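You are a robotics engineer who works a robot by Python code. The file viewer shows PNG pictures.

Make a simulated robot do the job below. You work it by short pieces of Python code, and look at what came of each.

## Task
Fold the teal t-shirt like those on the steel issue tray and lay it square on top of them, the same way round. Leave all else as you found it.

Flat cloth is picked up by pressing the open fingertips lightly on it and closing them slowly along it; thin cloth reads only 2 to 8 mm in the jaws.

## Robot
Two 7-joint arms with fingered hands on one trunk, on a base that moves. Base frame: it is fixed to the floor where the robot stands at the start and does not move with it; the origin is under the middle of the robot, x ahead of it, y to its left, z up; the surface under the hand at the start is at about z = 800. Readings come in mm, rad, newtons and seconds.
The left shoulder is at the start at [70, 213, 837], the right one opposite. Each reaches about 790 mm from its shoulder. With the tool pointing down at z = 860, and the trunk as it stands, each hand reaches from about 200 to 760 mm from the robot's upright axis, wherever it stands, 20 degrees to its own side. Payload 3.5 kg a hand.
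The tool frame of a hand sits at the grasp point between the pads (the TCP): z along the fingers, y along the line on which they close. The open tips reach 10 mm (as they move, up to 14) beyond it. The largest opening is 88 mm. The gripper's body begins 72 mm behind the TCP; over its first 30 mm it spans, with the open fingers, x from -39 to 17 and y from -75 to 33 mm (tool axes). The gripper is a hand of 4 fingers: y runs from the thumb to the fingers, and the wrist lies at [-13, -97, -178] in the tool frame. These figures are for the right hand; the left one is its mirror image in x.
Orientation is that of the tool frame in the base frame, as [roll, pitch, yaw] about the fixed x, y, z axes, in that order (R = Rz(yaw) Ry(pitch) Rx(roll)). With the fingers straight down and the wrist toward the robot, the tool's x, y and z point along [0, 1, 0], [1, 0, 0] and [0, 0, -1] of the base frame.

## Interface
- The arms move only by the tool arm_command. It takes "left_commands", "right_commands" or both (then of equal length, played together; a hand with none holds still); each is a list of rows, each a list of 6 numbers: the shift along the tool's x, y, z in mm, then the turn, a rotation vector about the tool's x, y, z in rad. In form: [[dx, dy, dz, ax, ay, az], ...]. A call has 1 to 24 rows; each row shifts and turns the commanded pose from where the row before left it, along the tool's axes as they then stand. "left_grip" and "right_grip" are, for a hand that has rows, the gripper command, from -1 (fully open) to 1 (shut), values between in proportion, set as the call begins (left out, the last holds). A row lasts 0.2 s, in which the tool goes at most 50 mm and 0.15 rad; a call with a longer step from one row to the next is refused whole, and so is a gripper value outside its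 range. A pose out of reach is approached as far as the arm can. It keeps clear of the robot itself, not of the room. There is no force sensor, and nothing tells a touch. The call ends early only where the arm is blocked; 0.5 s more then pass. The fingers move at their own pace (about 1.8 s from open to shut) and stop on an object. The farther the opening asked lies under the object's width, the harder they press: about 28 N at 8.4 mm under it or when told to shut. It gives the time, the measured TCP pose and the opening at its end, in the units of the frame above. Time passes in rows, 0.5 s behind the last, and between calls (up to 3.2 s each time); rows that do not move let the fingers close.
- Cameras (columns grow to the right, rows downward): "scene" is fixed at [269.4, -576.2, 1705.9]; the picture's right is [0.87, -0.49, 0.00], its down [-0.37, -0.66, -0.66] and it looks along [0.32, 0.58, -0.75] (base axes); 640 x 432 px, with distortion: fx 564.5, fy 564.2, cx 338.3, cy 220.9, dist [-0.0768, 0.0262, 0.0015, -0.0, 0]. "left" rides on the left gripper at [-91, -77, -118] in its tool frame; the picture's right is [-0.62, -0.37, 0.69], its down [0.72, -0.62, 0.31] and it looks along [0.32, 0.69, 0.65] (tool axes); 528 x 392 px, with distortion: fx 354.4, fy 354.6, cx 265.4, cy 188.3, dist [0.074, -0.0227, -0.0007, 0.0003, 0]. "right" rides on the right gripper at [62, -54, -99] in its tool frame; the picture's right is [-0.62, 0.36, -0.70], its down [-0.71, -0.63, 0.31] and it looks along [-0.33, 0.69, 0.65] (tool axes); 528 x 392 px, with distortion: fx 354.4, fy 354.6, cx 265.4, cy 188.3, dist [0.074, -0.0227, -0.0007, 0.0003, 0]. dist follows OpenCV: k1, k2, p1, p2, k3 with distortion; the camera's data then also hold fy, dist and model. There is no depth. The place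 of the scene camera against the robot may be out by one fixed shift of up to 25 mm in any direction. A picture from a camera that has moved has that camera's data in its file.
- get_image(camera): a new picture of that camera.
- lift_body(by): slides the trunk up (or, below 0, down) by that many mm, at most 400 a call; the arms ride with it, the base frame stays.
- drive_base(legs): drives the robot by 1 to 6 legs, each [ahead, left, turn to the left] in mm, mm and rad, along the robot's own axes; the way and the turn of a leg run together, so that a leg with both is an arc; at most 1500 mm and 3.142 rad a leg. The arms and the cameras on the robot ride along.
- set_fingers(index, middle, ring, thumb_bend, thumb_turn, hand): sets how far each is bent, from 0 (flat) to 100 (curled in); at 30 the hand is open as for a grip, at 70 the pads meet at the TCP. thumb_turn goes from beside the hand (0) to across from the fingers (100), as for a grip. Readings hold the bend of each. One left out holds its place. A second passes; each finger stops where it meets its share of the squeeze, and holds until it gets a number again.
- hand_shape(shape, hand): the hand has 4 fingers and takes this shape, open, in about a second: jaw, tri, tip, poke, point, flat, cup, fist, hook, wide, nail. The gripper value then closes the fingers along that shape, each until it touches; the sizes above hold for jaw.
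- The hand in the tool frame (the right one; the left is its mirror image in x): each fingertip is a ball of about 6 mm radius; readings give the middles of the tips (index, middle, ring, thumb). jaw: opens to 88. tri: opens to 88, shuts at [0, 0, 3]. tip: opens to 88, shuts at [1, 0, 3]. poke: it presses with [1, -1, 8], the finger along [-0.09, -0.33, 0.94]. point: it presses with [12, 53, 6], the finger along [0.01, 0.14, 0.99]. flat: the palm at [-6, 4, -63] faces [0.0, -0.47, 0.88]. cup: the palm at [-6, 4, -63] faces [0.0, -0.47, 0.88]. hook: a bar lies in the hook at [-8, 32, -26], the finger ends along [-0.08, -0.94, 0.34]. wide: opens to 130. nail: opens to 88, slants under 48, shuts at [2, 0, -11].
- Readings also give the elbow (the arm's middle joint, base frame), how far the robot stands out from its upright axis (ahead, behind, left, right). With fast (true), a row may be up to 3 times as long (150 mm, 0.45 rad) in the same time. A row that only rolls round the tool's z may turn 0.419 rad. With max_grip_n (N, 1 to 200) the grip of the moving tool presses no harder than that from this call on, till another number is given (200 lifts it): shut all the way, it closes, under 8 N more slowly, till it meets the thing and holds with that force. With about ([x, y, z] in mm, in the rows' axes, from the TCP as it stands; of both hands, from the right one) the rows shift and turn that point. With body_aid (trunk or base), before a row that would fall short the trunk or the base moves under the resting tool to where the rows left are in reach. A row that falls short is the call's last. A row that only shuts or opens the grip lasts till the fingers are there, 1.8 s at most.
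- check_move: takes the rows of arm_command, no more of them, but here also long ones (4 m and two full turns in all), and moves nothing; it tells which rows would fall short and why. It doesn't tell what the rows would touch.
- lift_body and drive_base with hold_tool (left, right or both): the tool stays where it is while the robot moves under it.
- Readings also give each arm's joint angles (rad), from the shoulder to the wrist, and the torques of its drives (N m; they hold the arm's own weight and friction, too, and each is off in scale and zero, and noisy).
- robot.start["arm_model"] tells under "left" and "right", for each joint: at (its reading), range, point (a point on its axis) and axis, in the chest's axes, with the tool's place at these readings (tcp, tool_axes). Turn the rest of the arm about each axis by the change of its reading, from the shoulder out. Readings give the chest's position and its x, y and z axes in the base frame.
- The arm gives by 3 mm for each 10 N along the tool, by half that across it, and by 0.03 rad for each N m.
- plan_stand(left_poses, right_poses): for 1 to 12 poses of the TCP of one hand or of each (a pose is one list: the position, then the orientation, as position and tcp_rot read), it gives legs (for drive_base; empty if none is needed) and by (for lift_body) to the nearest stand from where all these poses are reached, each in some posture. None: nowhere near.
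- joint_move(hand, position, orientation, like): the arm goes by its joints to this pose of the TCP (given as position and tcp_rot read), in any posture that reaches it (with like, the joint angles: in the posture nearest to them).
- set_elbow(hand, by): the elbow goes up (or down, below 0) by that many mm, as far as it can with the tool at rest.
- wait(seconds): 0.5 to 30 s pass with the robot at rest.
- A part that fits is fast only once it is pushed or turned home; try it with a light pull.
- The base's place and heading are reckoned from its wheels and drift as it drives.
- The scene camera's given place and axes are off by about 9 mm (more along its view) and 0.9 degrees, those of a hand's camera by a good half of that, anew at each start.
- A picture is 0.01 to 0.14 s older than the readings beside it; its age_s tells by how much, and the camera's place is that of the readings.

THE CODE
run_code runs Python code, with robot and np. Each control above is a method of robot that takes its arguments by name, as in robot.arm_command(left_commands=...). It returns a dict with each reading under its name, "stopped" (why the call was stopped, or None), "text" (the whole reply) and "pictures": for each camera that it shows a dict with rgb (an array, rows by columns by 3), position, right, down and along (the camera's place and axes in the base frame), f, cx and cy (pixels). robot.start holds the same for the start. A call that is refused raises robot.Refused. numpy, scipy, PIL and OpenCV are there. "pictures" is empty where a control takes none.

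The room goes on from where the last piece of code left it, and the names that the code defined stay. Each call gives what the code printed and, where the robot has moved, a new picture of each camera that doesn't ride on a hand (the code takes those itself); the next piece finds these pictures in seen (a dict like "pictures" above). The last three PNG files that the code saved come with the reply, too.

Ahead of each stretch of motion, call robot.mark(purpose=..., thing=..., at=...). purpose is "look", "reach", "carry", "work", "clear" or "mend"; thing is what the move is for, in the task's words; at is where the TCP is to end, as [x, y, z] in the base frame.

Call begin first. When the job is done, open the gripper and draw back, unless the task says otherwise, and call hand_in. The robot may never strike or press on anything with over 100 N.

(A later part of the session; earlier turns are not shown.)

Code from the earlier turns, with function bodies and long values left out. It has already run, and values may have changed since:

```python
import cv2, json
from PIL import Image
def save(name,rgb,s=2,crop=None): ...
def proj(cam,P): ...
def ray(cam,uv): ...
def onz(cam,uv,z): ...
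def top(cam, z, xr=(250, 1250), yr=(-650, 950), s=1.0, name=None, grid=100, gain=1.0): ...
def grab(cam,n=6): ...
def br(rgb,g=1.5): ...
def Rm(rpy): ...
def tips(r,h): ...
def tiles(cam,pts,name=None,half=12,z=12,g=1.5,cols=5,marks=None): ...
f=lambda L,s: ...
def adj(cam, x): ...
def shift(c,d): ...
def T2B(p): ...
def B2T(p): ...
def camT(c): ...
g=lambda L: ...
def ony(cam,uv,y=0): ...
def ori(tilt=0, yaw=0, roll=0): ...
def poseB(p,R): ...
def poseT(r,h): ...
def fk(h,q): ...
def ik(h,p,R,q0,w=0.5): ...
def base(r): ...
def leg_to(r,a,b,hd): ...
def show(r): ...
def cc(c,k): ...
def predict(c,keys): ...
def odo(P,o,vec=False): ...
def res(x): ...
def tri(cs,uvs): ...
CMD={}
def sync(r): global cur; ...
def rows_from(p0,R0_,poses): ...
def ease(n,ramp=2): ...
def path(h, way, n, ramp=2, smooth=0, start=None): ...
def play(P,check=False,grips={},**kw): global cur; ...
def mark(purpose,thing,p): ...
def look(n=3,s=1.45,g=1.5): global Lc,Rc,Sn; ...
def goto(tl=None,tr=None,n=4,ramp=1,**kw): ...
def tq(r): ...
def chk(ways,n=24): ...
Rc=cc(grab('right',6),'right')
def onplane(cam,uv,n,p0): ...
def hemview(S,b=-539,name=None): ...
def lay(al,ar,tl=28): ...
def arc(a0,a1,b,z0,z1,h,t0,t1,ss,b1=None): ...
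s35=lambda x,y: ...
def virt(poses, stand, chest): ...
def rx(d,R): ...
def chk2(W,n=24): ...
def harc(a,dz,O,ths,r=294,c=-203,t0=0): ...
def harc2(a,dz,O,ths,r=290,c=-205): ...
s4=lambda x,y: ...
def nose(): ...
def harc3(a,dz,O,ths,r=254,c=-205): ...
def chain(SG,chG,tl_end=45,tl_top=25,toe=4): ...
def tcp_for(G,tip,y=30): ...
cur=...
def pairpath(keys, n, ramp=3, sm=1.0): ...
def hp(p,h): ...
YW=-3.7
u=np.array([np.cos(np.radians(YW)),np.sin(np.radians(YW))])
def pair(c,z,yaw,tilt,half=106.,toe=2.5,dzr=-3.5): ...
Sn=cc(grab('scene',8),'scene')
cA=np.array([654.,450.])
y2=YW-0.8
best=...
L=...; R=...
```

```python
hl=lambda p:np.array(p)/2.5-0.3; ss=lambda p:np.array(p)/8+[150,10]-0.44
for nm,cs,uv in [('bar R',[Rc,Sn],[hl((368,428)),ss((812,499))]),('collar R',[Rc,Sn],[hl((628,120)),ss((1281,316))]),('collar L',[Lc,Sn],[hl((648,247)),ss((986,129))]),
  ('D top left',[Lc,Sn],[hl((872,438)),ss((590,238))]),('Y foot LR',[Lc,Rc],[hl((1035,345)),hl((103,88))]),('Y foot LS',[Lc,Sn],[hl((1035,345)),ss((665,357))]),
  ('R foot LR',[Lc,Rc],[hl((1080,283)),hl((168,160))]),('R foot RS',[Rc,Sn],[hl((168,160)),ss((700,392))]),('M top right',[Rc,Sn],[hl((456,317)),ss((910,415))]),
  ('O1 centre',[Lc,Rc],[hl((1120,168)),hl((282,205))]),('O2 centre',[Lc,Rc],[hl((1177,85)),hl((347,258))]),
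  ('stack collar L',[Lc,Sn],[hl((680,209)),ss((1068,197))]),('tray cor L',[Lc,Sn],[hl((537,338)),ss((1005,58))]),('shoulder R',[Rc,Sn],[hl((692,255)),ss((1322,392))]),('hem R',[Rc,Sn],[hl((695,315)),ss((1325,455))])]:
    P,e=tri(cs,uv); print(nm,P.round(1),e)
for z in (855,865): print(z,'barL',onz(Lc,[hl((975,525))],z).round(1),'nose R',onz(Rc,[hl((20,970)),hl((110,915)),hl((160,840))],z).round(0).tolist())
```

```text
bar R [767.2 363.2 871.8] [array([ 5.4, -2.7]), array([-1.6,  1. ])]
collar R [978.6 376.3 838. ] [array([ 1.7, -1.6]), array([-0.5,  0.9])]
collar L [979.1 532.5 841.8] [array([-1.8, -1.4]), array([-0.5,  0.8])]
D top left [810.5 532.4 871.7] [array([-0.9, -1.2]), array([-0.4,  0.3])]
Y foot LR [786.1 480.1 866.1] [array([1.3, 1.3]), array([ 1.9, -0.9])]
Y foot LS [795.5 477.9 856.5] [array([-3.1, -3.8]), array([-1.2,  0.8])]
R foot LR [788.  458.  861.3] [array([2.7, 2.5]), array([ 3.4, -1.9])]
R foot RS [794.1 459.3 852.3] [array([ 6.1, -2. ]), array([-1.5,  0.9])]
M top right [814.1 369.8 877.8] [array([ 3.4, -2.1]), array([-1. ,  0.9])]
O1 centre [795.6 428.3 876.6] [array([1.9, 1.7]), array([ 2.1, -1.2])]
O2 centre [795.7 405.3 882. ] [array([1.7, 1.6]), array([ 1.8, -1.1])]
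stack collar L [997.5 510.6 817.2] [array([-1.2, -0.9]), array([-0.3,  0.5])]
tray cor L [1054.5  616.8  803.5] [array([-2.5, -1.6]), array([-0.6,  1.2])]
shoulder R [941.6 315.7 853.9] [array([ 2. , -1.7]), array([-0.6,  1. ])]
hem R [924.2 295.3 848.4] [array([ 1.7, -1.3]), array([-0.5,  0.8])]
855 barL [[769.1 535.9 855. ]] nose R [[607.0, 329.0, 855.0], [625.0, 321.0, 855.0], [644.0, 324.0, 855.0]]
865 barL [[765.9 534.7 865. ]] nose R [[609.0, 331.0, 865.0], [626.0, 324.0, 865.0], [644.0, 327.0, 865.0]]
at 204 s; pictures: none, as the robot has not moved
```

```python
FT={'right':np.array([-9.,88.,-16.]),'left':np.array([9.,88.,-16.])}
def cl(a): return 451.5-0.0647*(a-680)      # stack's centre line
def flatpose(h,a,off,z,toe,t):
    s=1 if h=='left' else -1
    Rr=ori(t,YW-s*toe); y=np.radians(YW)
    F=np.array([a-s*off*np.sin(y),cl(a)+s*off*np.cos(y),z-(0 if h=='left' else 3)])
    return (F-Rr@FT[h],Rr)
import itertools
for toe,t in itertools.product((20,35,50),(10,18)):
    res=[]
    for h in ('left','right'):
        W=[flatpose(h,700,70,940,toe,t),flatpose(h,700,70,858,toe,t),flatpose(h,760,70,905,toe,t),flatpose(h,820,70,858,toe,t),flatpose(h,880,70,905,toe,t),flatpose(h,930,70,858,toe,t)]
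        P=path(h,W[:1],6,1)+W[1:]
        c=robot.check_move(**{h+'_commands':rows_from(*CMD[h],P)}); res.append(c['text'].split('\n')[0][:230])
    print(toe,t,res)
```

```text
20 10 ['every row is in reach', 'every row is in reach']
20 18 ['every row is in reach', 'every row is in reach']
35 10 ['every row is in reach', 'right hand would fall short: row 3, 4, 5, 6, 7 (row 3: joint 3, 7 at its end (1 is at the shoulder); short by 9.0 mm and 0.052 rad; another posture of the arm reaches the last pose; with body_aid the robot looks for a place from w']
35 18 ['every row is in reach', 'right hand would fall short: row 4, 5 (row 4: joint 3, 7 at its end (1 is at the shoulder); short by 30.0 mm and 0.157 rad; another posture of the arm reaches the last pose; with body_aid the robot looks for a place from which the']
50 10 ['every row is in reach', 'right hand would fall short: row 2, 3, 4, 5, 6, 7, 8, 9, 10, 11 (row 2: joint 3, 7 at its end (1 is at the shoulder); short by 21.0 mm and 0.14 rad; another posture of the arm reaches the last pose; with body_aid the robot looks f']
50 18 ['left hand would fall short: row 11 (row 11: the arm is stretched; short by 12.0 mm and 0.0 rad; the last pose is in reach with the trunk moved by -150.0 mm; with body_aid the robot looks for a place from which the rows are in reac', 'right hand would fall short: row 2, 3, 4, 5, 6, 7, 8, 9, 10, 11 (row 2: joint 3, 7 at its end (1 is at the shoulder); short by 21.0 mm and 0.157 rad; another posture of the arm reaches the last pose; with body_aid the robot looks ']
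at 204 s; pictures: scene
```

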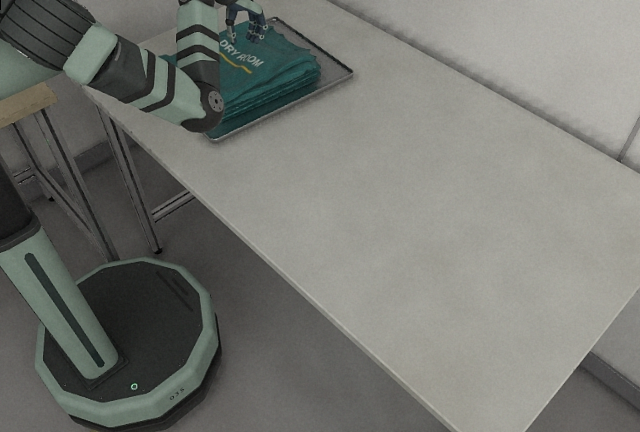

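```python
mark('reach','folded t-shirt',flatpose('right',690,75,950,20,12)[0])
r=robot.hand_shape(shape='flat',hand='right'); r=robot.hand_shape(shape='flat',hand='left'); cur=r
print(r['left_fingertips'],r['right_fingertips'],r['left_bend'],r['right_bend'])
for h in ('left','right'): FT[h]=np.array(r[h+'_fingertips'][:3]).mean(0)
P={h:path(h,[flatpose(h,690,75,955,20,10)],8,2) for h in ('left','right')}
ck=play(P,check=True)
if 'every row is in reach' in ck['text']:
    r=play(P); show(r)
    look(4,g=1.5)
    save('s.png',br(Sn['rgb'],1.7),6,(120,0,360,160))
    A=top(Lc,855,(560,1080),(220,680),1.35,gain=1.5,grid=50); Bv=top(Rc,855,(560,1080),(220,680),1.35,gain=1.3,grid=50)
    Image.fromarray(np.hstack([A,Bv])).save('t.png')
```

```text
[[-10.0, 79.1, -17.9], [9.3, 85.2, -12.0], [27.2, 79.8, -17.0], [-38.7, 45.4, -38.6]] [[10.5, 80.5, -20.2], [-9.1, 88.9, -16.0], [-27.0, 81.4, -19.7], [33.7, 47.2, -40.3]] [2.0, 4.0, 3.0, 32.0, 14.0] [0.0, 0.0, 1.0, 32.0, 0.0]
max step 25.7 0.082 every row is in reach
left fingertips at the last pose, as now bent (base frame): [[519.0, 678.0, 957.0], [528.0, 696.0, 952.0], [525.0, 715.0, 956.0], [478.0, 654.0, 971.0]]
right fingertips at the last pose, as now bent (base frame): [[543.0, 563.0, 953.0], [560.0, 552.0, 951.0], [563.0, 533.0, 953.0], [500.0, 565.0, 967.0]]
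left at [619.9 550.2 925.3] err [-0.5  1.5 -0.2] rot 0.003 open 80.6 q [ 1.14  1.19  1.26  2.34  0.05  0.83 -1.7 ]
right at [605.6 362.9 919. ] err [-1.3  0.9 -0.1] rot 0.005 open 0.0 q [ 0.95  0.61  1.26  2.25 -0.5   1.41 -2.02]
t 208.4 stopped None base [227.719 388.994   0.005] chest z 1272.6
left [619.9 550.2 925.3] z [ 0.159 -0.069 -0.985] y [ 0.903 -0.393  0.174] open 80.6 q [ 1.14  1.19  1.26  2.34  0.05  0.83 -1.7 ] elb [ 415.  864. 1208.]
right [605.6 362.9 919. ] z [ 0.163  0.046 -0.985] y [0.946 0.278 0.17 ] open 0.0 q [ 0.95  0.61  1.26  2.25 -0.5   1.41 -2.02] elb [ 504.   29. 1115.]
at 208 s; pictures: scene, h.png, s.png, t.png
```

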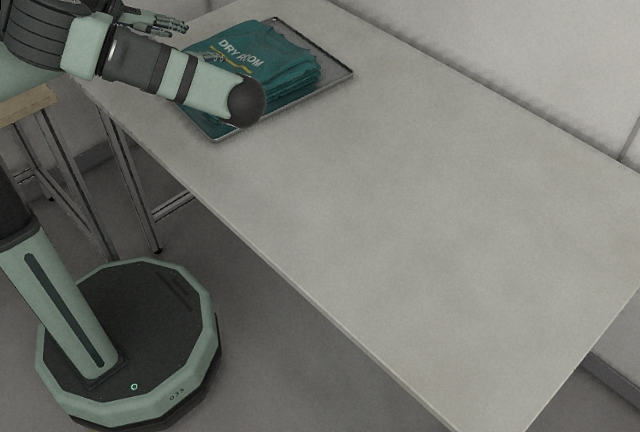

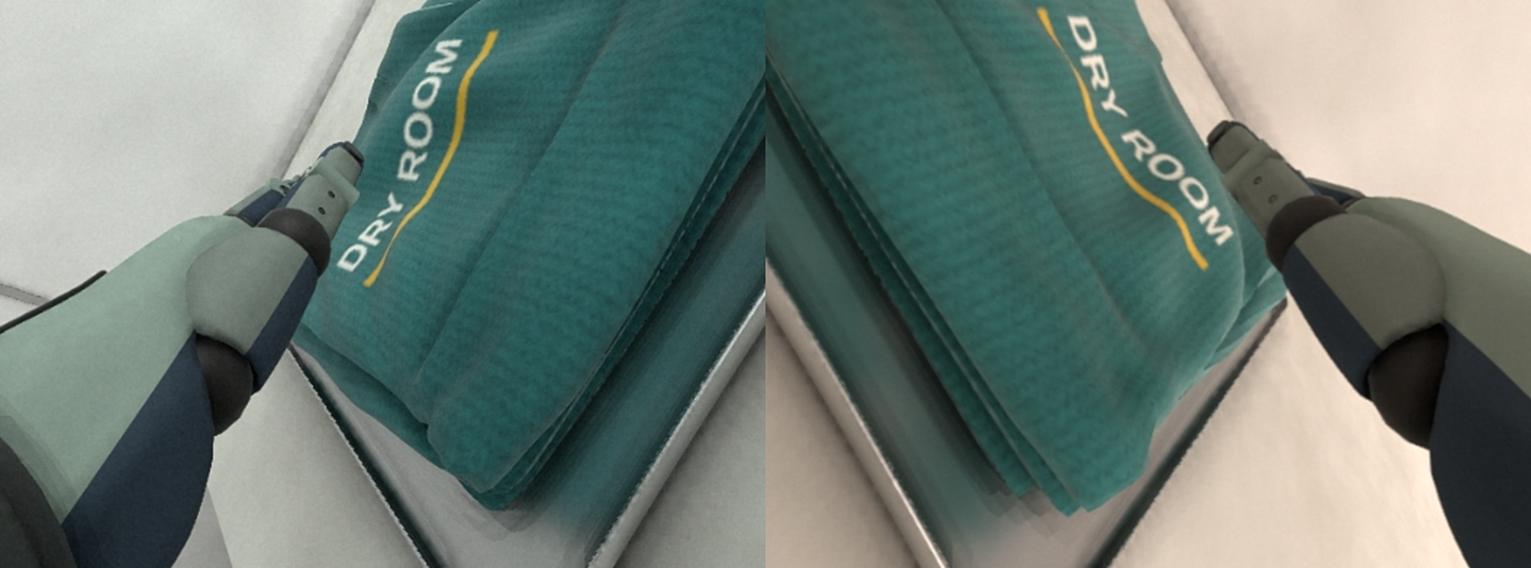

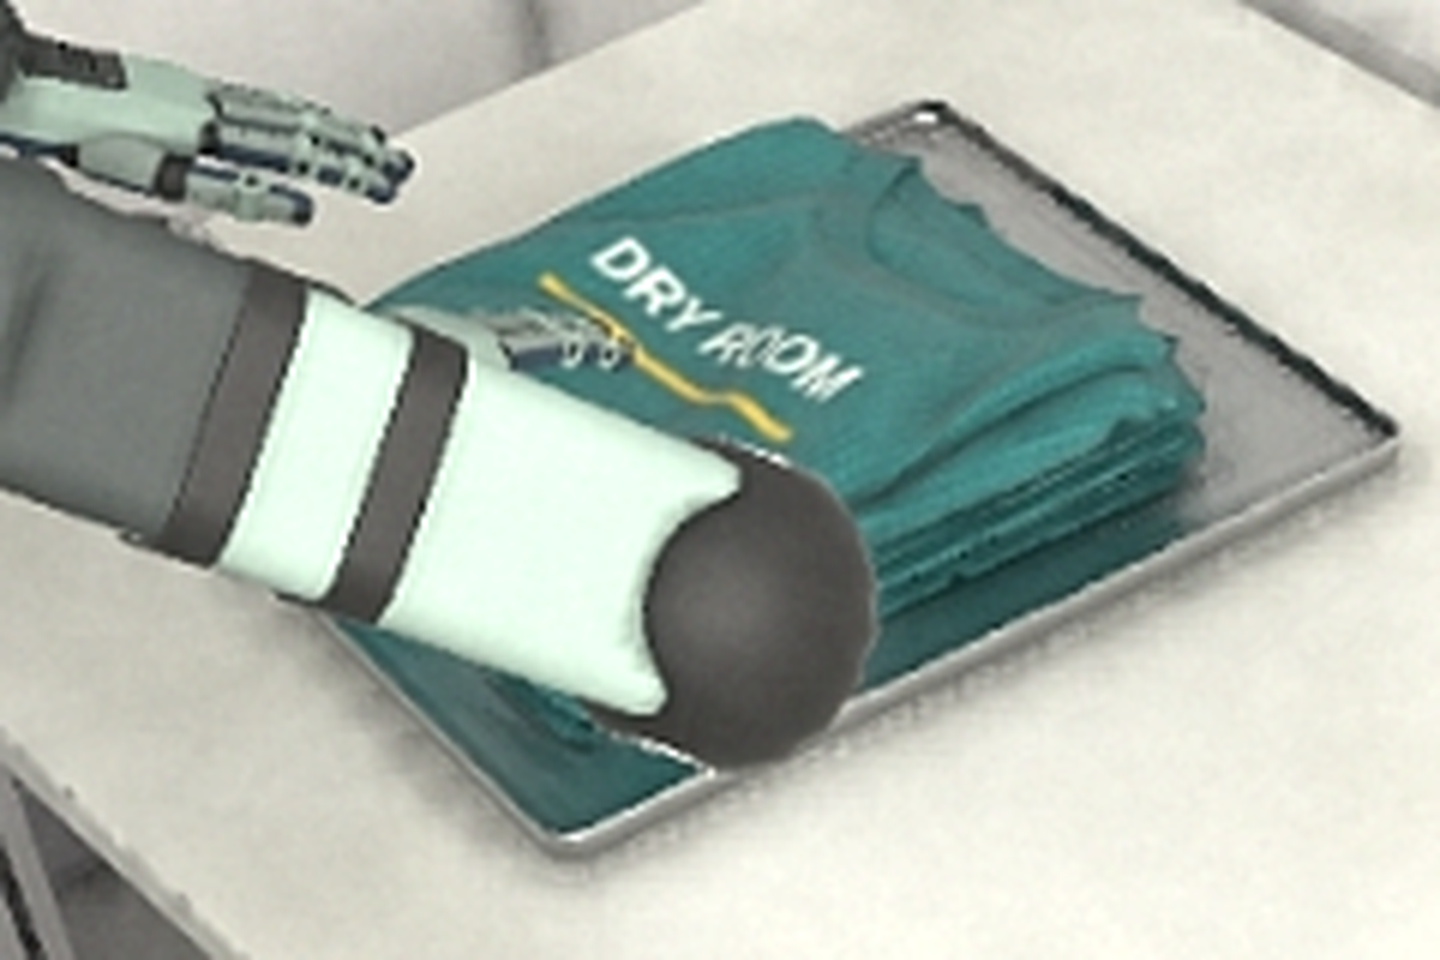

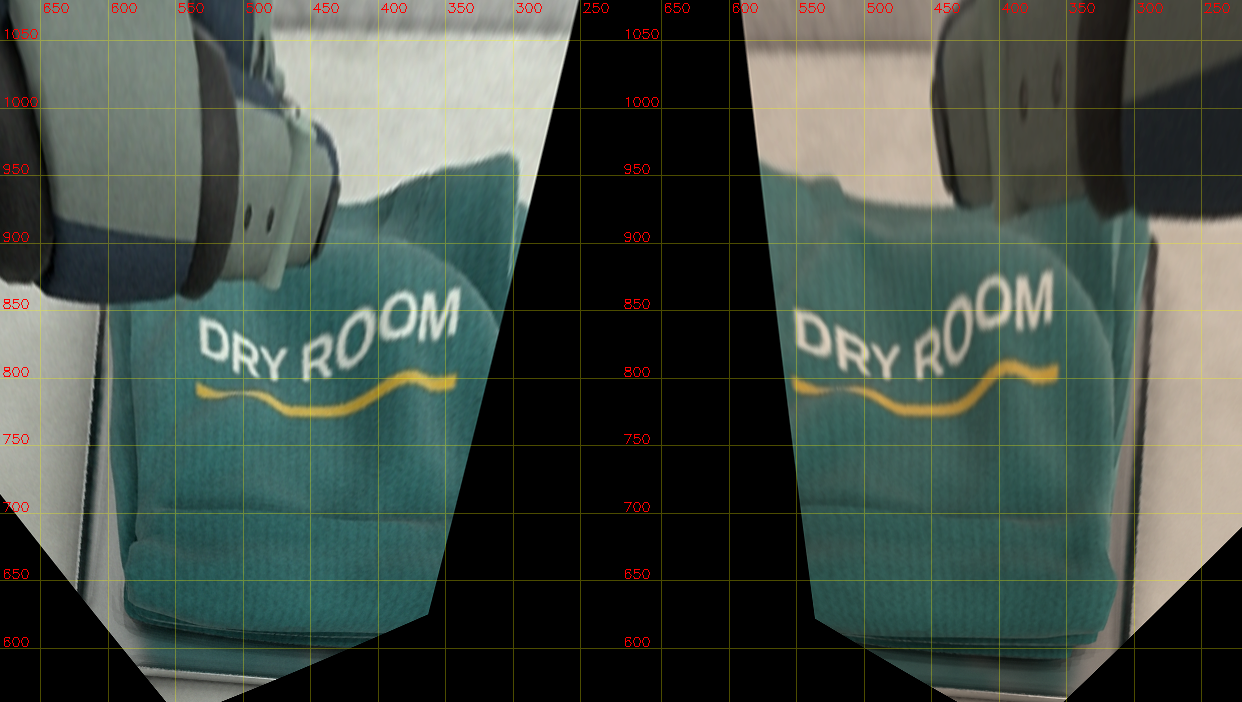

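```python
for h in ('left','right'): FT[h]=np.array(cur[h+'_fingertips'][:3]).mean(0)
print(FT)
def pat(h,a,start=None,hov=None,off=76,zp=855,t=17,toe=20):
    W=([hov] if hov else [])+[flatpose(h,a,off-3,886,toe,t),flatpose(h,a,off,zp,toe,t)]
    return W
def seq(h):
    fp=lambda a,off,z,t=17:flatpose(h,a,off,z,20,t)
    P=path(h,[fp(738,73,892),fp(740,77,855)],6,2,12)
    P+=[P[-1]]
    P+=path(h,[fp(742,77,897),fp(785,75,912),fp(833,73,897),fp(835,78,855)],9,2,16,start=P[-1])
    P+=[P[-1]]
    P+=path(h,[fp(837,78,897),fp(880,80,935,14)],5,2,14,start=P[-1])
    return P
P={h:seq(h) for h in ('left','right')}
ck=play(P,check=True)
if 'every row is in reach' in ck['text']:
    mark('work','folded t-shirt',P['right'][15][0])
    r=play(P); show(r)
    look(4,g=1.5)
    save('s.png',br(Sn['rgb'],1.7),6,(120,0,360,160))
```

```text
{'right': array([ -8.9  ,  83.567, -18.8  ]), 'left': array([  9.067,  84.1  , -18.5  ])}
max step 32.1 0.043 every row is in reach
left fingertips at the last pose, as now bent (base frame): [[704.0, 723.0, 936.0], [715.0, 741.0, 934.0], [710.0, 760.0, 936.0], [663.0, 704.0, 946.0]]
right fingertips at the last pose, as now bent (base frame): [[731.0, 598.0, 934.0], [748.0, 587.0, 931.0], [751.0, 568.0, 933.0], [686.0, 599.0, 944.0]]
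left at [810.8 542.7 897.3] err [-0.1  1.6  0.6] rot 0.002 open 80.6 q [ 1.22  0.8   1.38  1.61  0.19  0.44 -1.56]
right at [797.5 346.6 894. ] err [-1.4  0.8  0.5] rot 0.004 open 0.0 q [ 1.15  0.52  1.46  1.61  0.28  0.83 -1.4 ]
t 213.4 stopped None base [227.719 388.994   0.005] chest z 1271.6
left [810.8 542.7 897.3] z [ 0.222 -0.097 -0.97 ] y [ 0.889 -0.388  0.242] open 80.6 q [ 1.22  0.8   1.38  1.61  0.19  0.44 -1.56] elb [ 506.  793. 1189.]
right [797.5 346.6 894. ] z [ 0.235  0.066 -0.97 ] y [0.93  0.274 0.244] open 0.0 q [ 1.15  0.52  1.46  1.61  0.28  0.83 -1.4 ] elb [ 544.   54. 1158.]
at 213 s; pictures: scene, h.png, s.png
```

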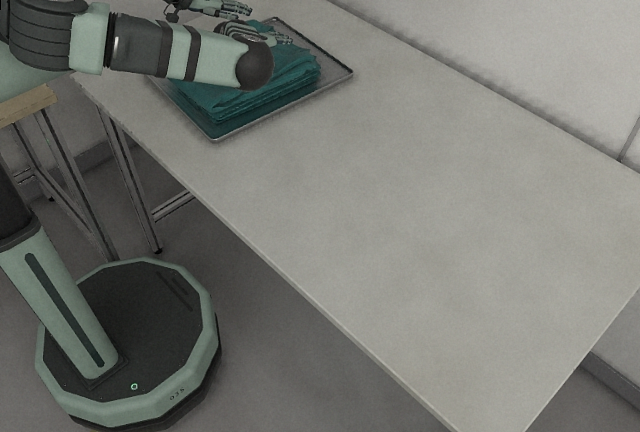

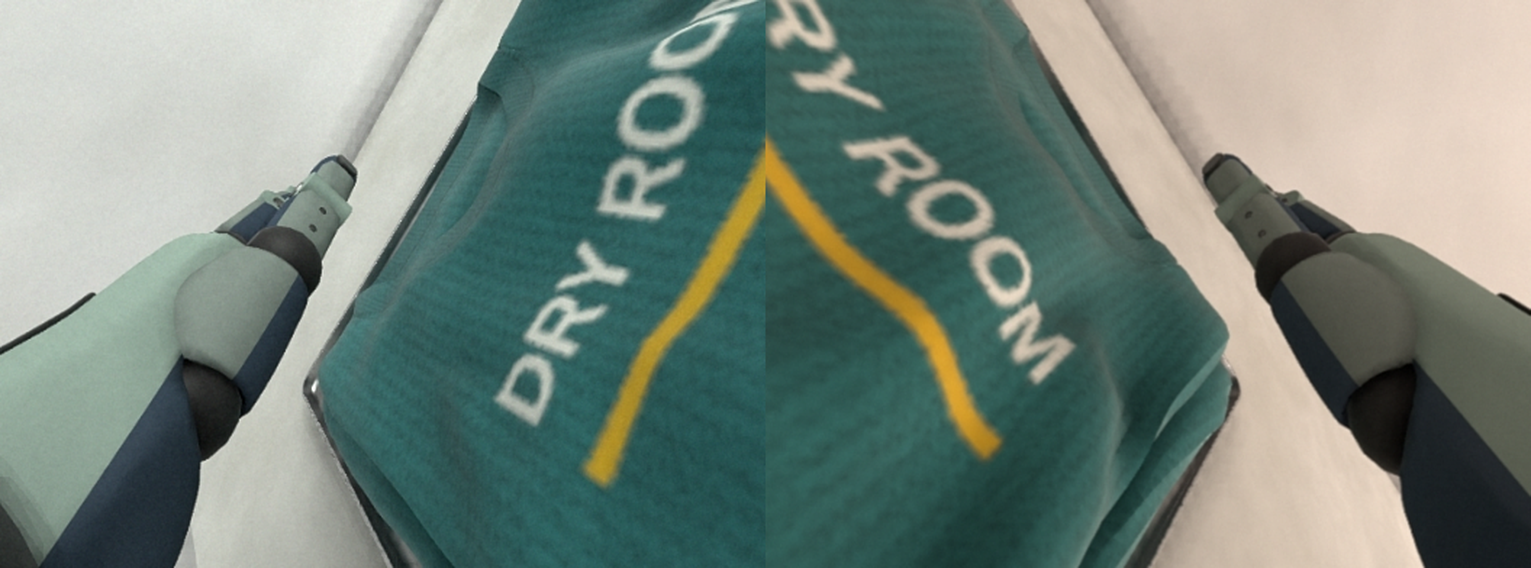

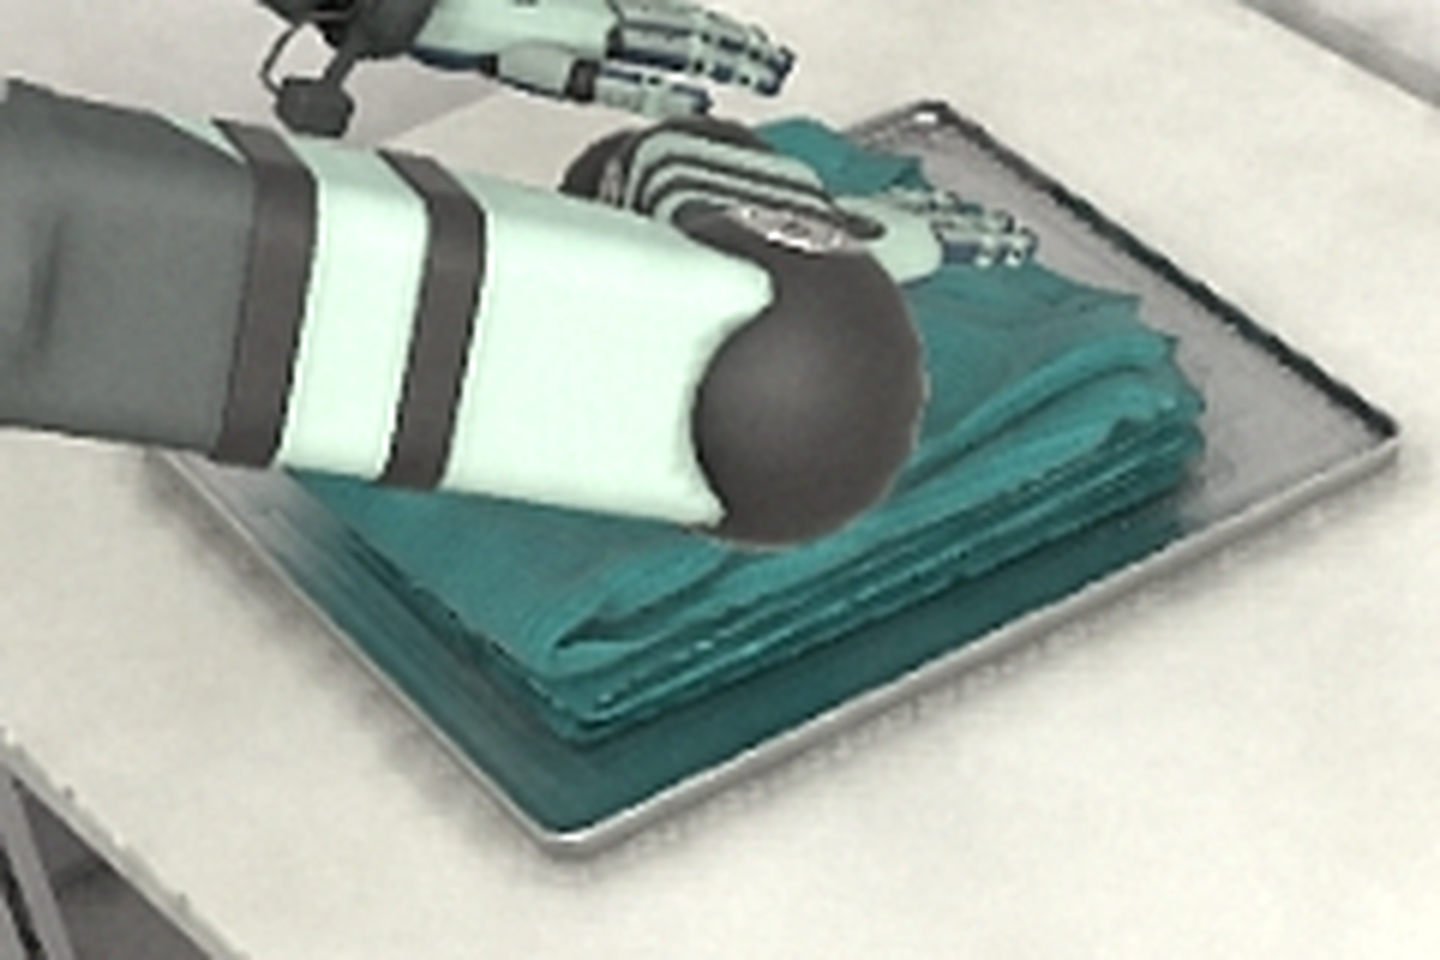

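```python
look(10,g=1.5)
def sweep(c1,c2,xr=(700,990),yr=(290,610),zs=np.arange(830,900,1.0),s=1.0,win=9):
    best=None; S=[]
    for z in zs:
        A=top(c1,z,xr,yr,s,grid=0).astype(np.float32); B_=top(c2,z,xr,yr,s,grid=0).astype(np.float32)
        m=((A.sum(2)>0)&(B_.sum(2)>0)).astype(np.float32)
        def hpf(I):
            g=np.log(I.mean(2)+8); g=cv2.GaussianBlur(g,(0,0),0.9); return g-cv2.GaussianBlur(g,(0,0),5)
        a=hpf(A); b=hpf(B_); G_=lambda x:cv2.GaussianBlur(x,(0,0),win)
        n=G_(a*b)/np.sqrt(G_(a*a)*G_(b*b)+1e-12); n[cv2.erode(m,np.ones((15,15)))<1]=-1; S.append(n)
    S=np.array(S); return zs[S.argmax(0)],S.max(0)
Z,Q=sweep(Lc,Rc)
def hshow(Z,Q,xr,yr,name,thr=0.3):
    im=cv2.applyColorMap(np.clip((Z-835)/55*255,0,255).astype(np.uint8),cv2.COLORMAP_JET)[...,::-1].copy(); im[Q<thr]=0
    im=cv2.resize(im,None,fx=3,fy=3,interpolation=cv2.INTER_NEAREST)
    for x in range(int(np.ceil(xr[0]/25))*25+25,xr[1],25):
        for y in range(int(np.ceil(yr[0]/25))*25+25,yr[1],25):
            i,j=xr[1]-x,yr[1]-y
            if Q[i,j]>thr: cv2.putText(im,str(int(Z[i,j]-800)),(j*3-10,i*3+5),0,0.5,(255,255,255),2); cv2.putText(im,str(int(Z[i,j]-800)),(j*3-10,i*3+5),0,0.5,(0,0,0),1)
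    for x in range(int(np.ceil(xr[0]/50))*50,xr[1],50): cv2.putText(im,str(x),(0,(xr[1]-x)*3),0,0.5,(255,0,255),1)
    for y in range(int(np.ceil(yr[0]/50))*50,yr[1],50): cv2.putText(im,str(y),((yr[1]-y)*3-12,12),0,0.5,(255,0,255),1)
    Image.fromarray(im).save(name)
hshow(Z,Q,(700,990),(290,610),'z.png')
A=top(Lc,862,(700,1000),(270,630),2.4,gain=1.6,grid=50); Bv=top(Rc,862,(700,1000),(270,630),2.4,gain=1.5,grid=50)
Image.fromarray(np.hstack([A,Bv])).save('t.png')
```

```text
at 213 s; pictures: h.png, z.png, t.png
```

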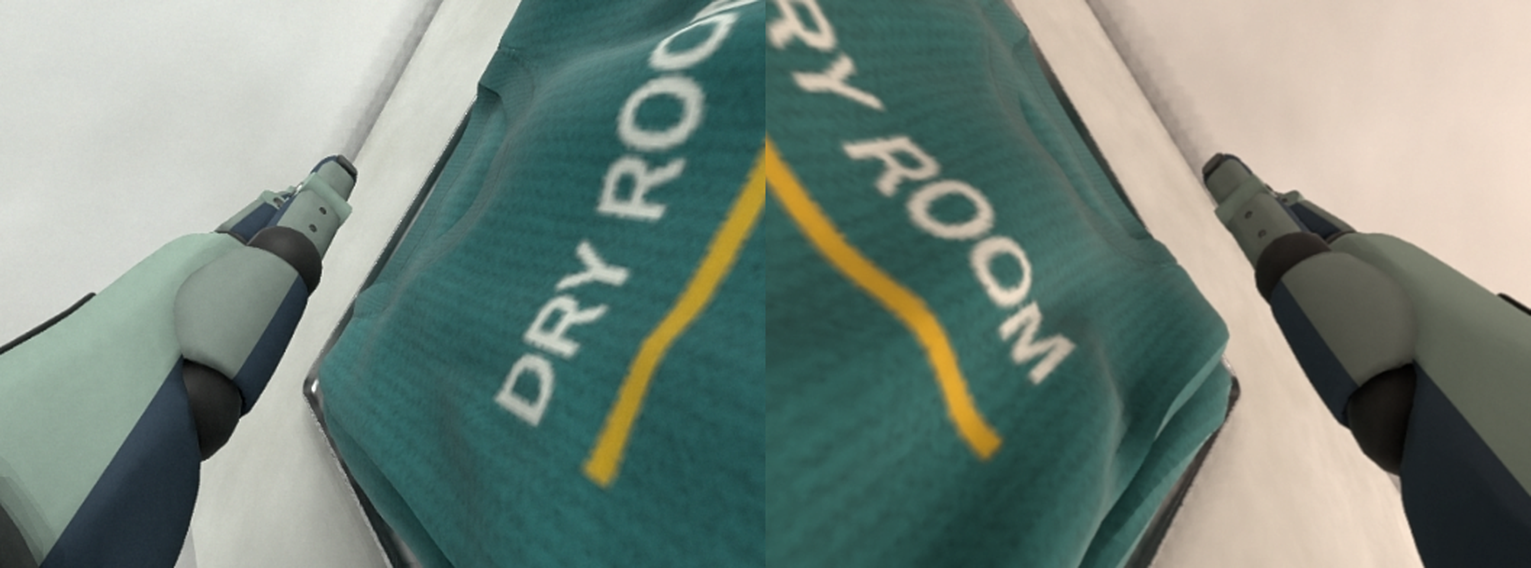

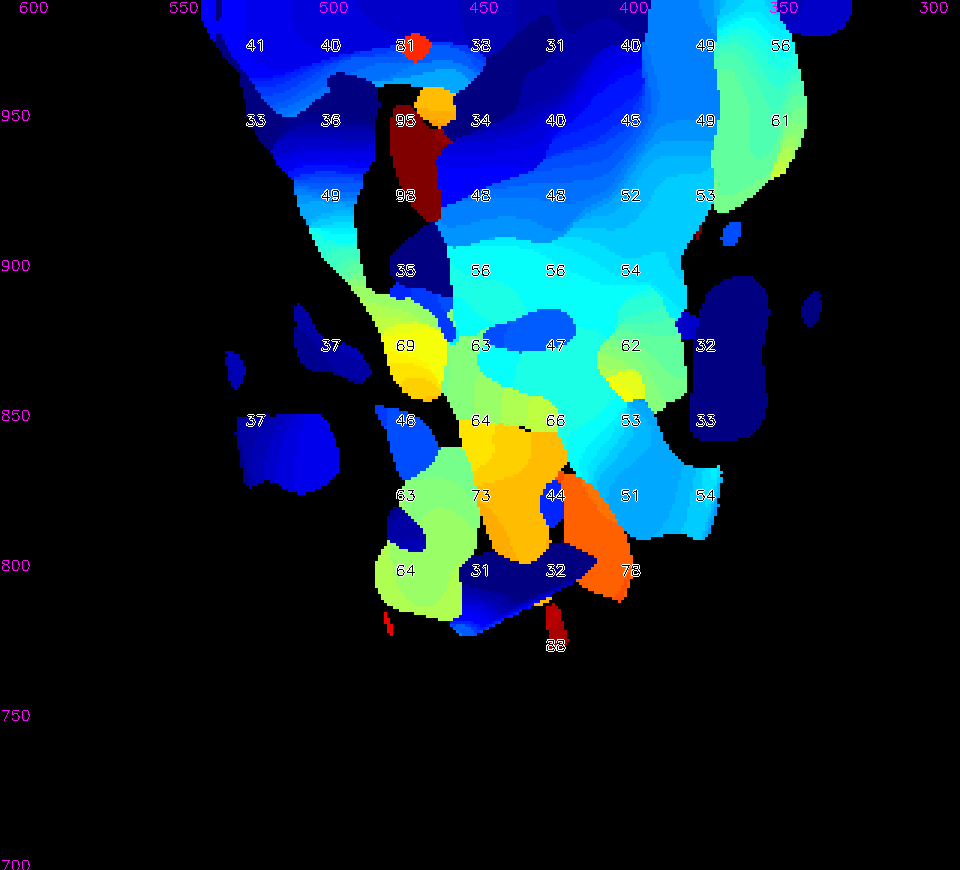

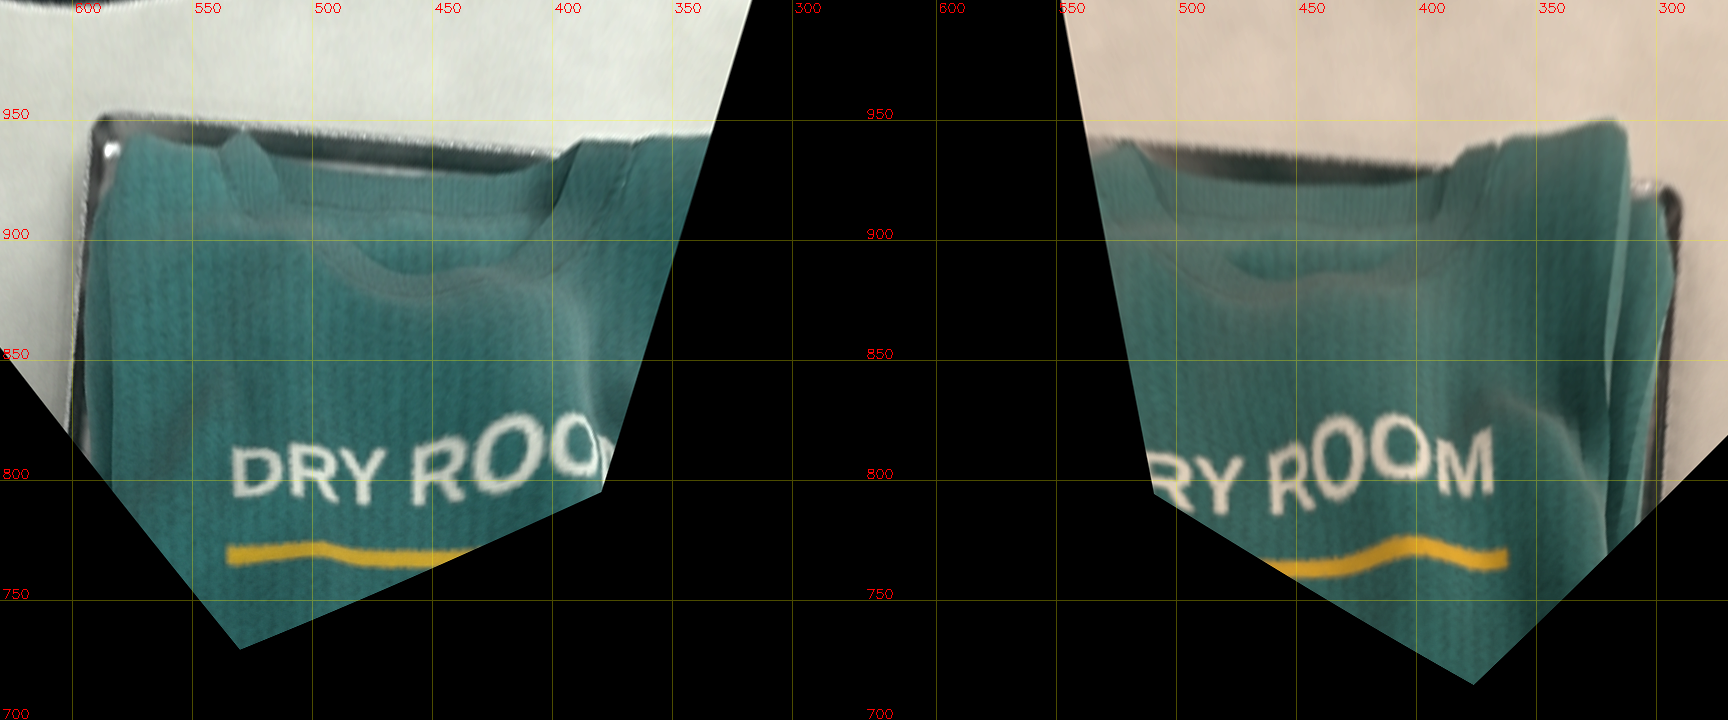

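```python
def seq2(h):
    fp=lambda a,off,z,t=17:flatpose(h,a,off,z,20,t)
    a1,o0,o1=(868,34,48) if h=='right' else (868,84,86)
    P=path(h,[fp(a1,o0,897),fp(a1,o0+2,862),fp(a1,o1,856)],7,2,8)
    P+=[P[-1]]
    P+=path(h,[fp(a1+2,o1,897),fp(900,85,910),fp(928,96,893),fp(930,100,856)],8,2,16,start=P[-1])
    P+=[P[-1]]
    P+=path(h,[fp(928,100,900),fp(880,100,965,10)],6,2,16,start=P[-1])
    return P
P={h:seq2(h) for h in ('left','right')}
ck=play(P,check=True)
if 'every row is in reach' in ck['text']:
    mark('work','folded t-shirt',P['right'][15][0])
    r=play(P); show(r)
    look(8,g=1.5)
    A=top(Lc,860,(660,1020),(270,630),2.2,gain=1.6,grid=50); Bv=top(Rc,860,(660,1020),(270,630),2.2,gain=1.5,grid=50)
    Image.fromarray(np.hstack([A,Bv])).save('t.png')
    save('s.png',br(Sn['rgb'],1.7),6,(120,0,360,160))
```

```text
max step 33.8 0.045 every row is in reach
left fingertips at the last pose, as now bent (base frame): [[699.0, 743.0, 967.0], [710.0, 760.0, 965.0], [705.0, 779.0, 966.0], [659.0, 724.0, 979.0]]
right fingertips at the last pose, as now bent (base frame): [[734.0, 579.0, 964.0], [750.0, 566.0, 957.0], [753.0, 547.0, 960.0], [691.0, 580.0, 977.0]]
left at [810.  564.3 932.3] err [0.1 2.2 0.1] rot 0.002 open 80.6 q [ 1.34  0.86  1.4   1.66  0.4   0.39 -1.46]
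right at [793.8 326.  928.9] err [-1.3  0.8 -0.1] rot 0.003 open 0.0 q [ 1.23  0.57  1.54  1.68  0.58  0.79 -1.22]
t 218.5 stopped None base [227.719 388.994   0.005] chest z 1272.7
left [810.  564.3 932.3] z [ 0.16  -0.068 -0.985] y [ 0.902 -0.396  0.174] open 80.6 q [ 1.34  0.86  1.4   1.66  0.4   0.39 -1.46] elb [ 503.  805. 1218.]
right [793.8 326.  928.9] z [ 0.169  0.048 -0.984] y [0.945 0.278 0.176] open 0.0 q [ 1.23  0.57  1.54  1.68  0.58  0.79 -1.22] elb [ 547.   39. 1184.]
at 218 s; pictures: scene, h.png, t.png, s.png
```

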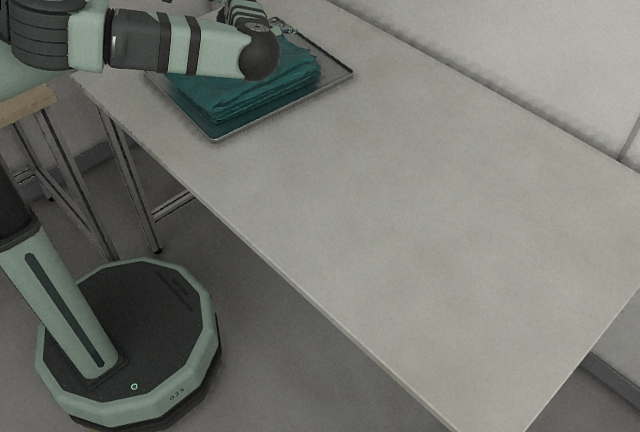

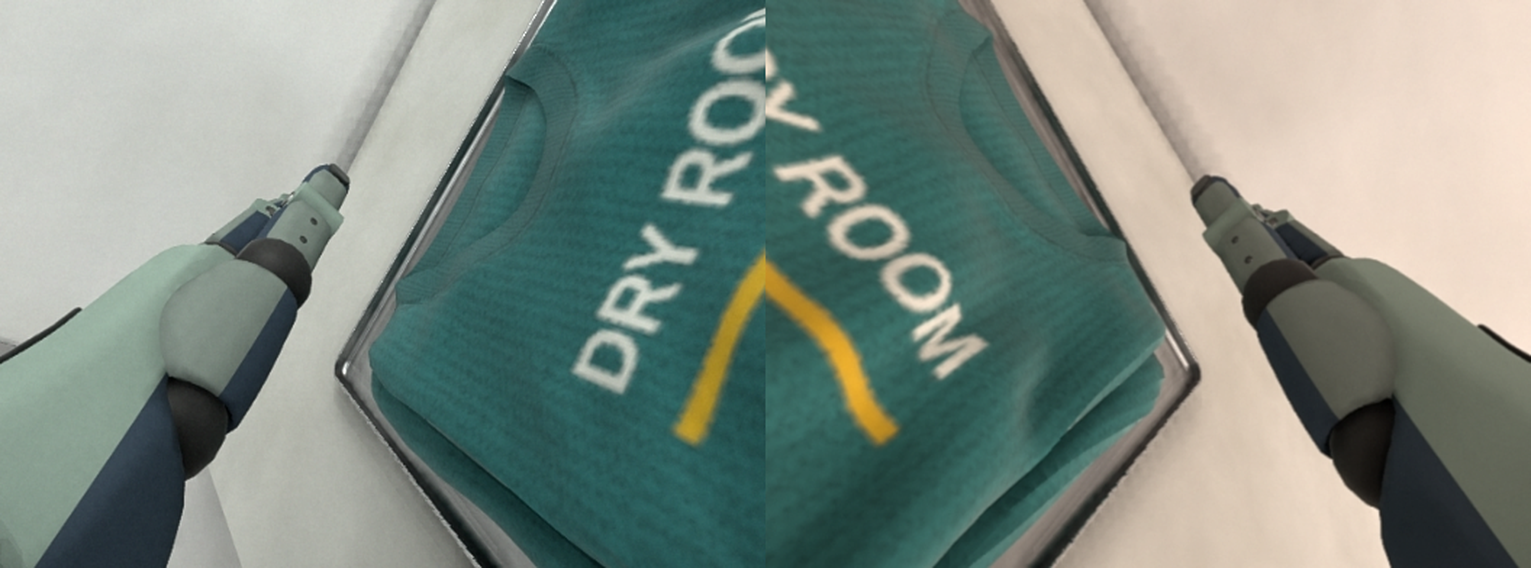

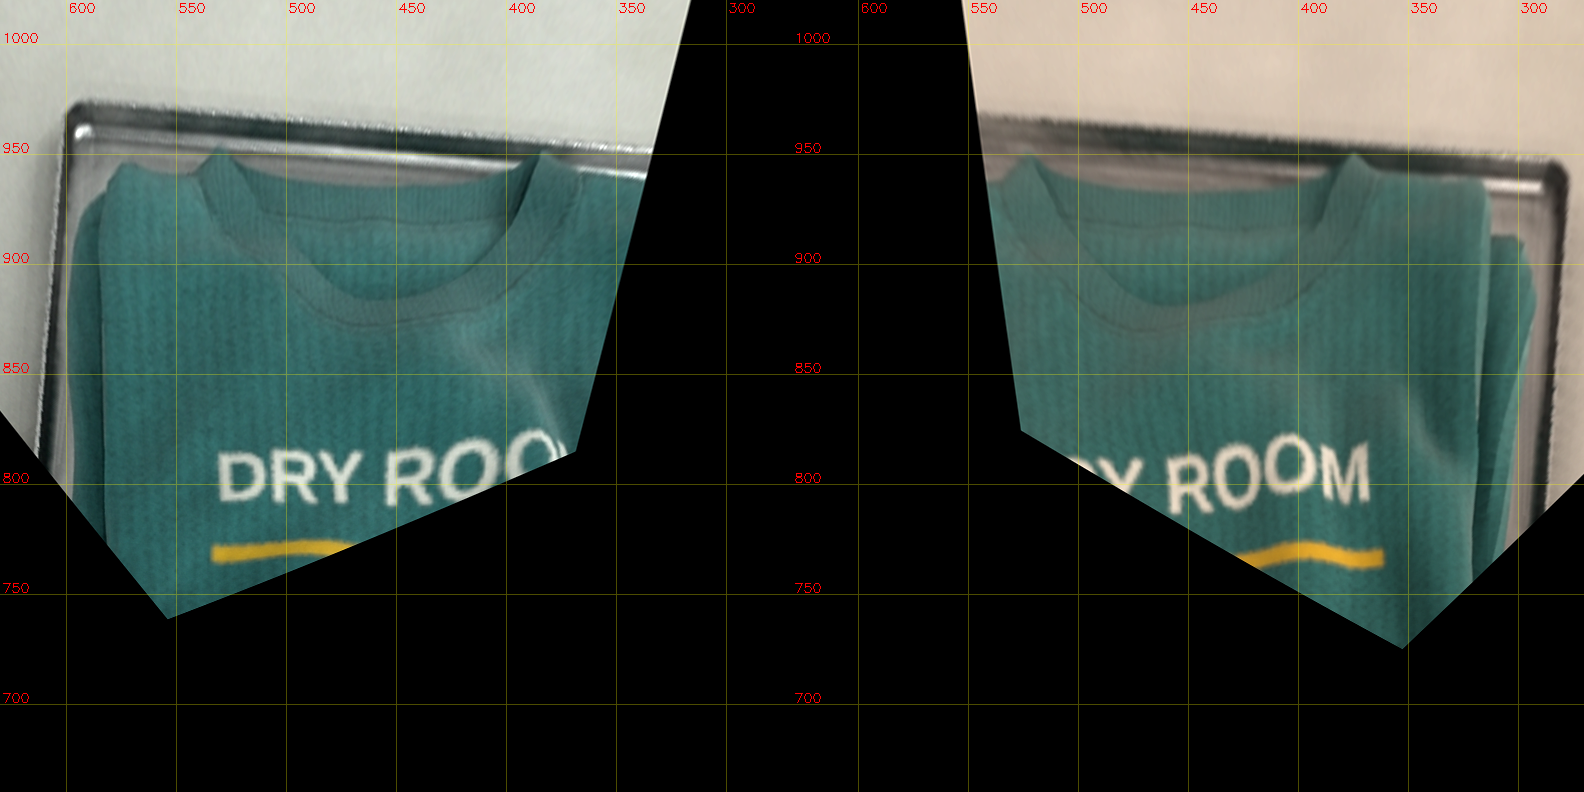

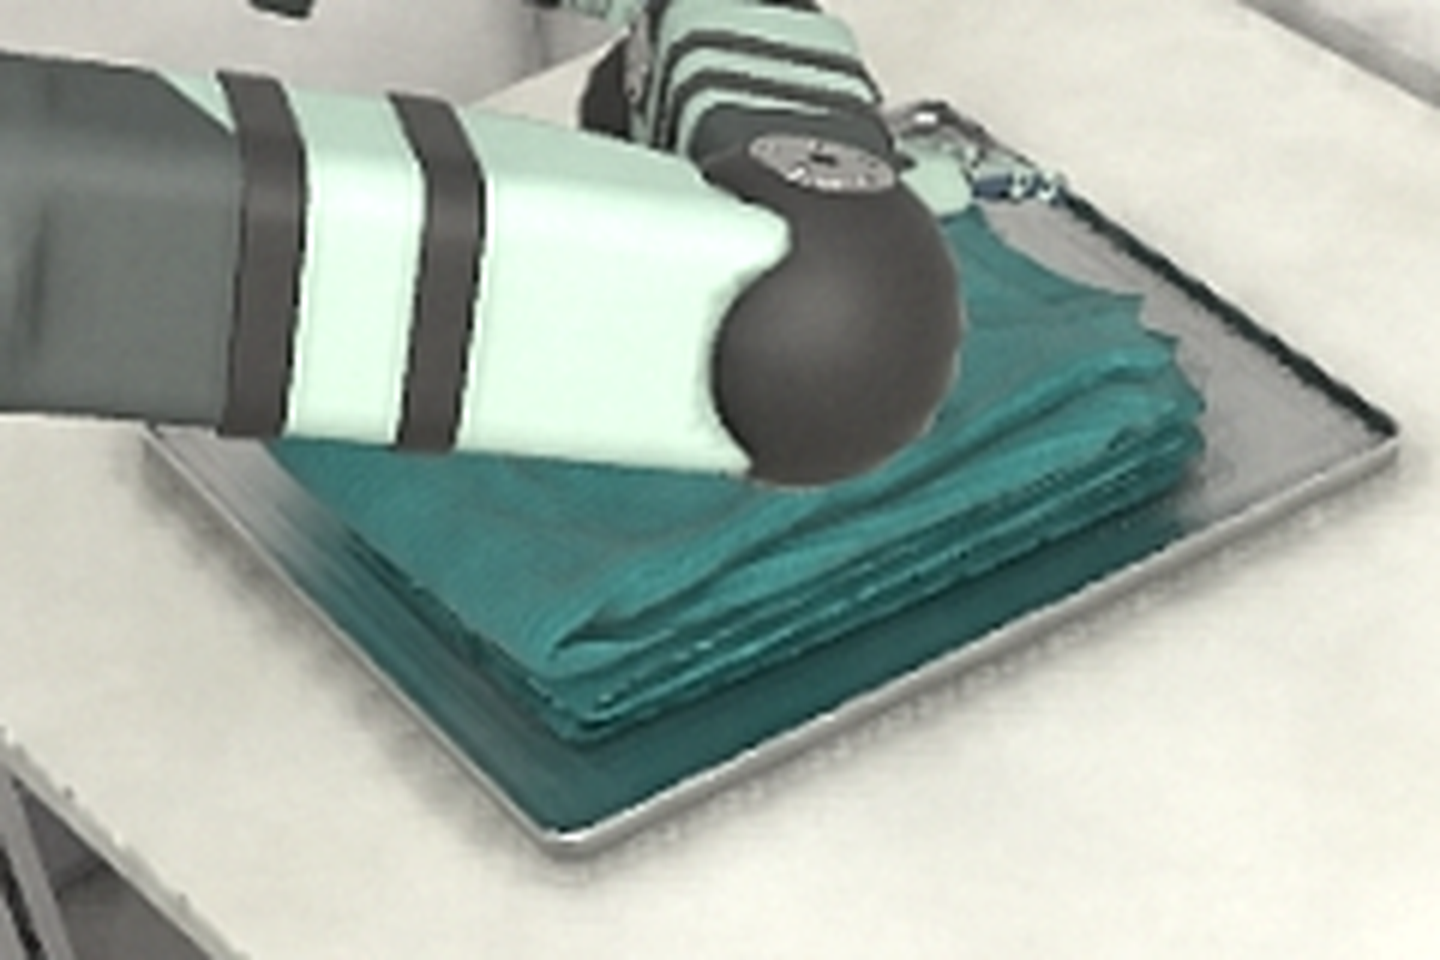

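```python
Lprev,Rprev=Lc,Rc
print(Lc['position'],Rc['position'])
for z in (845,850,855):
    print(z,'L strip',onz(Lc,hp([[371,378],[385,415],[420,462],[470,522],[505,565]],'left'),z)[:,:2].round(0).tolist())
    print(z,'R strip',onz(Rc,hp([[1163,372],[1156,405],[1110,445],[1040,510],[985,565]],'right'),z)[:,:2].round(0).tolist())
print('L top edge',onz(Lc,hp([[371,365],[400,405],[470,462],[550,528]],'left'),857)[:,:2].round(0).tolist())
print('R top edge',onz(Rc,hp([[1163,338],[1120,385],[1040,455],[940,555]],'right'),857)[:,:2].round(0).tolist())
FM={'left':np.array([9.3,88.5,-15.5]),'right':np.array([-9.1,88.5,-15.5])}
def tuck(h,a,b,z,toe=60,t=15):
    s=1 if h=='left' else -1; Rr=ori(t,YW-s*toe)
    return (np.array([a,b,z-(0 if h=='left' else 3)])-Rr@FM[h],Rr)
for ch,toe in itertools.product((1150,1080,1020),(50,60,70)):
    res=[]
    for h,(a,b0,b1) in (('left',(885,597,540)),('right',(875,303,339))):
        s=1 if h=='left' else -1
        P=[CMD[h]]+path(h,[tuck(h,a,b0+s*12,885,toe)],6,1)+[tuck(h,a,b0,850,toe),tuck(h,a,b1,850,toe),tuck(h,a,b0+s*20,875,toe)]
        P=virt(P,base(cur),ch); P=[(CMD[h][0]+(P[0][0]-CMD[h][0])*k,CMD[h][1]) for k in (.25,.5,.75)]+P
        c=robot.check_move(**{h+'_commands':rows_from(*CMD[h],P)}); res.append(c['text'].split('\n')[0][:170])
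    print(ch,toe,res)
```

```text
[ 685.596  533.911 1038.341] [ 674.82   373.763 1033.601]
845 L strip [[951.0, 591.0], [922.0, 602.0], [880.0, 607.0], [837.0, 609.0], [813.0, 611.0]]
845 R strip [[931.0, 294.0], [908.0, 284.0], [860.0, 292.0], [808.0, 299.0], [777.0, 302.0]]
850 L strip [[944.0, 589.0], [916.0, 600.0], [875.0, 605.0], [833.0, 607.0], [810.0, 609.0]]
850 R strip [[925.0, 296.0], [902.0, 287.0], [855.0, 294.0], [804.0, 301.0], [775.0, 304.0]]
855 L strip [[937.0, 588.0], [910.0, 598.0], [870.0, 603.0], [829.0, 606.0], [807.0, 607.0]]
855 R strip [[918.0, 298.0], [896.0, 289.0], [850.0, 296.0], [800.0, 303.0], [772.0, 306.0]]
L top edge [[941.0, 581.0], [900.0, 588.0], [841.0, 586.0], [796.0, 585.0]]
R top edge [[934.0, 313.0], [877.0, 313.0], [813.0, 319.0], [761.0, 321.0]]
1150 50 ['every row is in reach', 'every row is in reach']
1150 60 ['every row is in reach', 'every row is in reach']
1150 70 ['left hand would fall short: row 11, 13 (row 11: the arm is stretched; short by 37.0 mm and 0.0 rad; the last pose is in reach with the trunk moved by -50.0 mm; with body_', 'every row is in reach']
1080 50 ['every row is in reach', 'every row is in reach']
1080 60 ['every row is in reach', 'every row is in reach']
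1080 70 ['every row is in reach', 'every row is in reach']
1020 50 ['every row is in reach', 'every row is in reach']
1020 60 ['every row is in reach', 'every row is in reach']
1020 70 ['every row is in reach', 'every row is in reach']
at 218 s; pictures: scene
```

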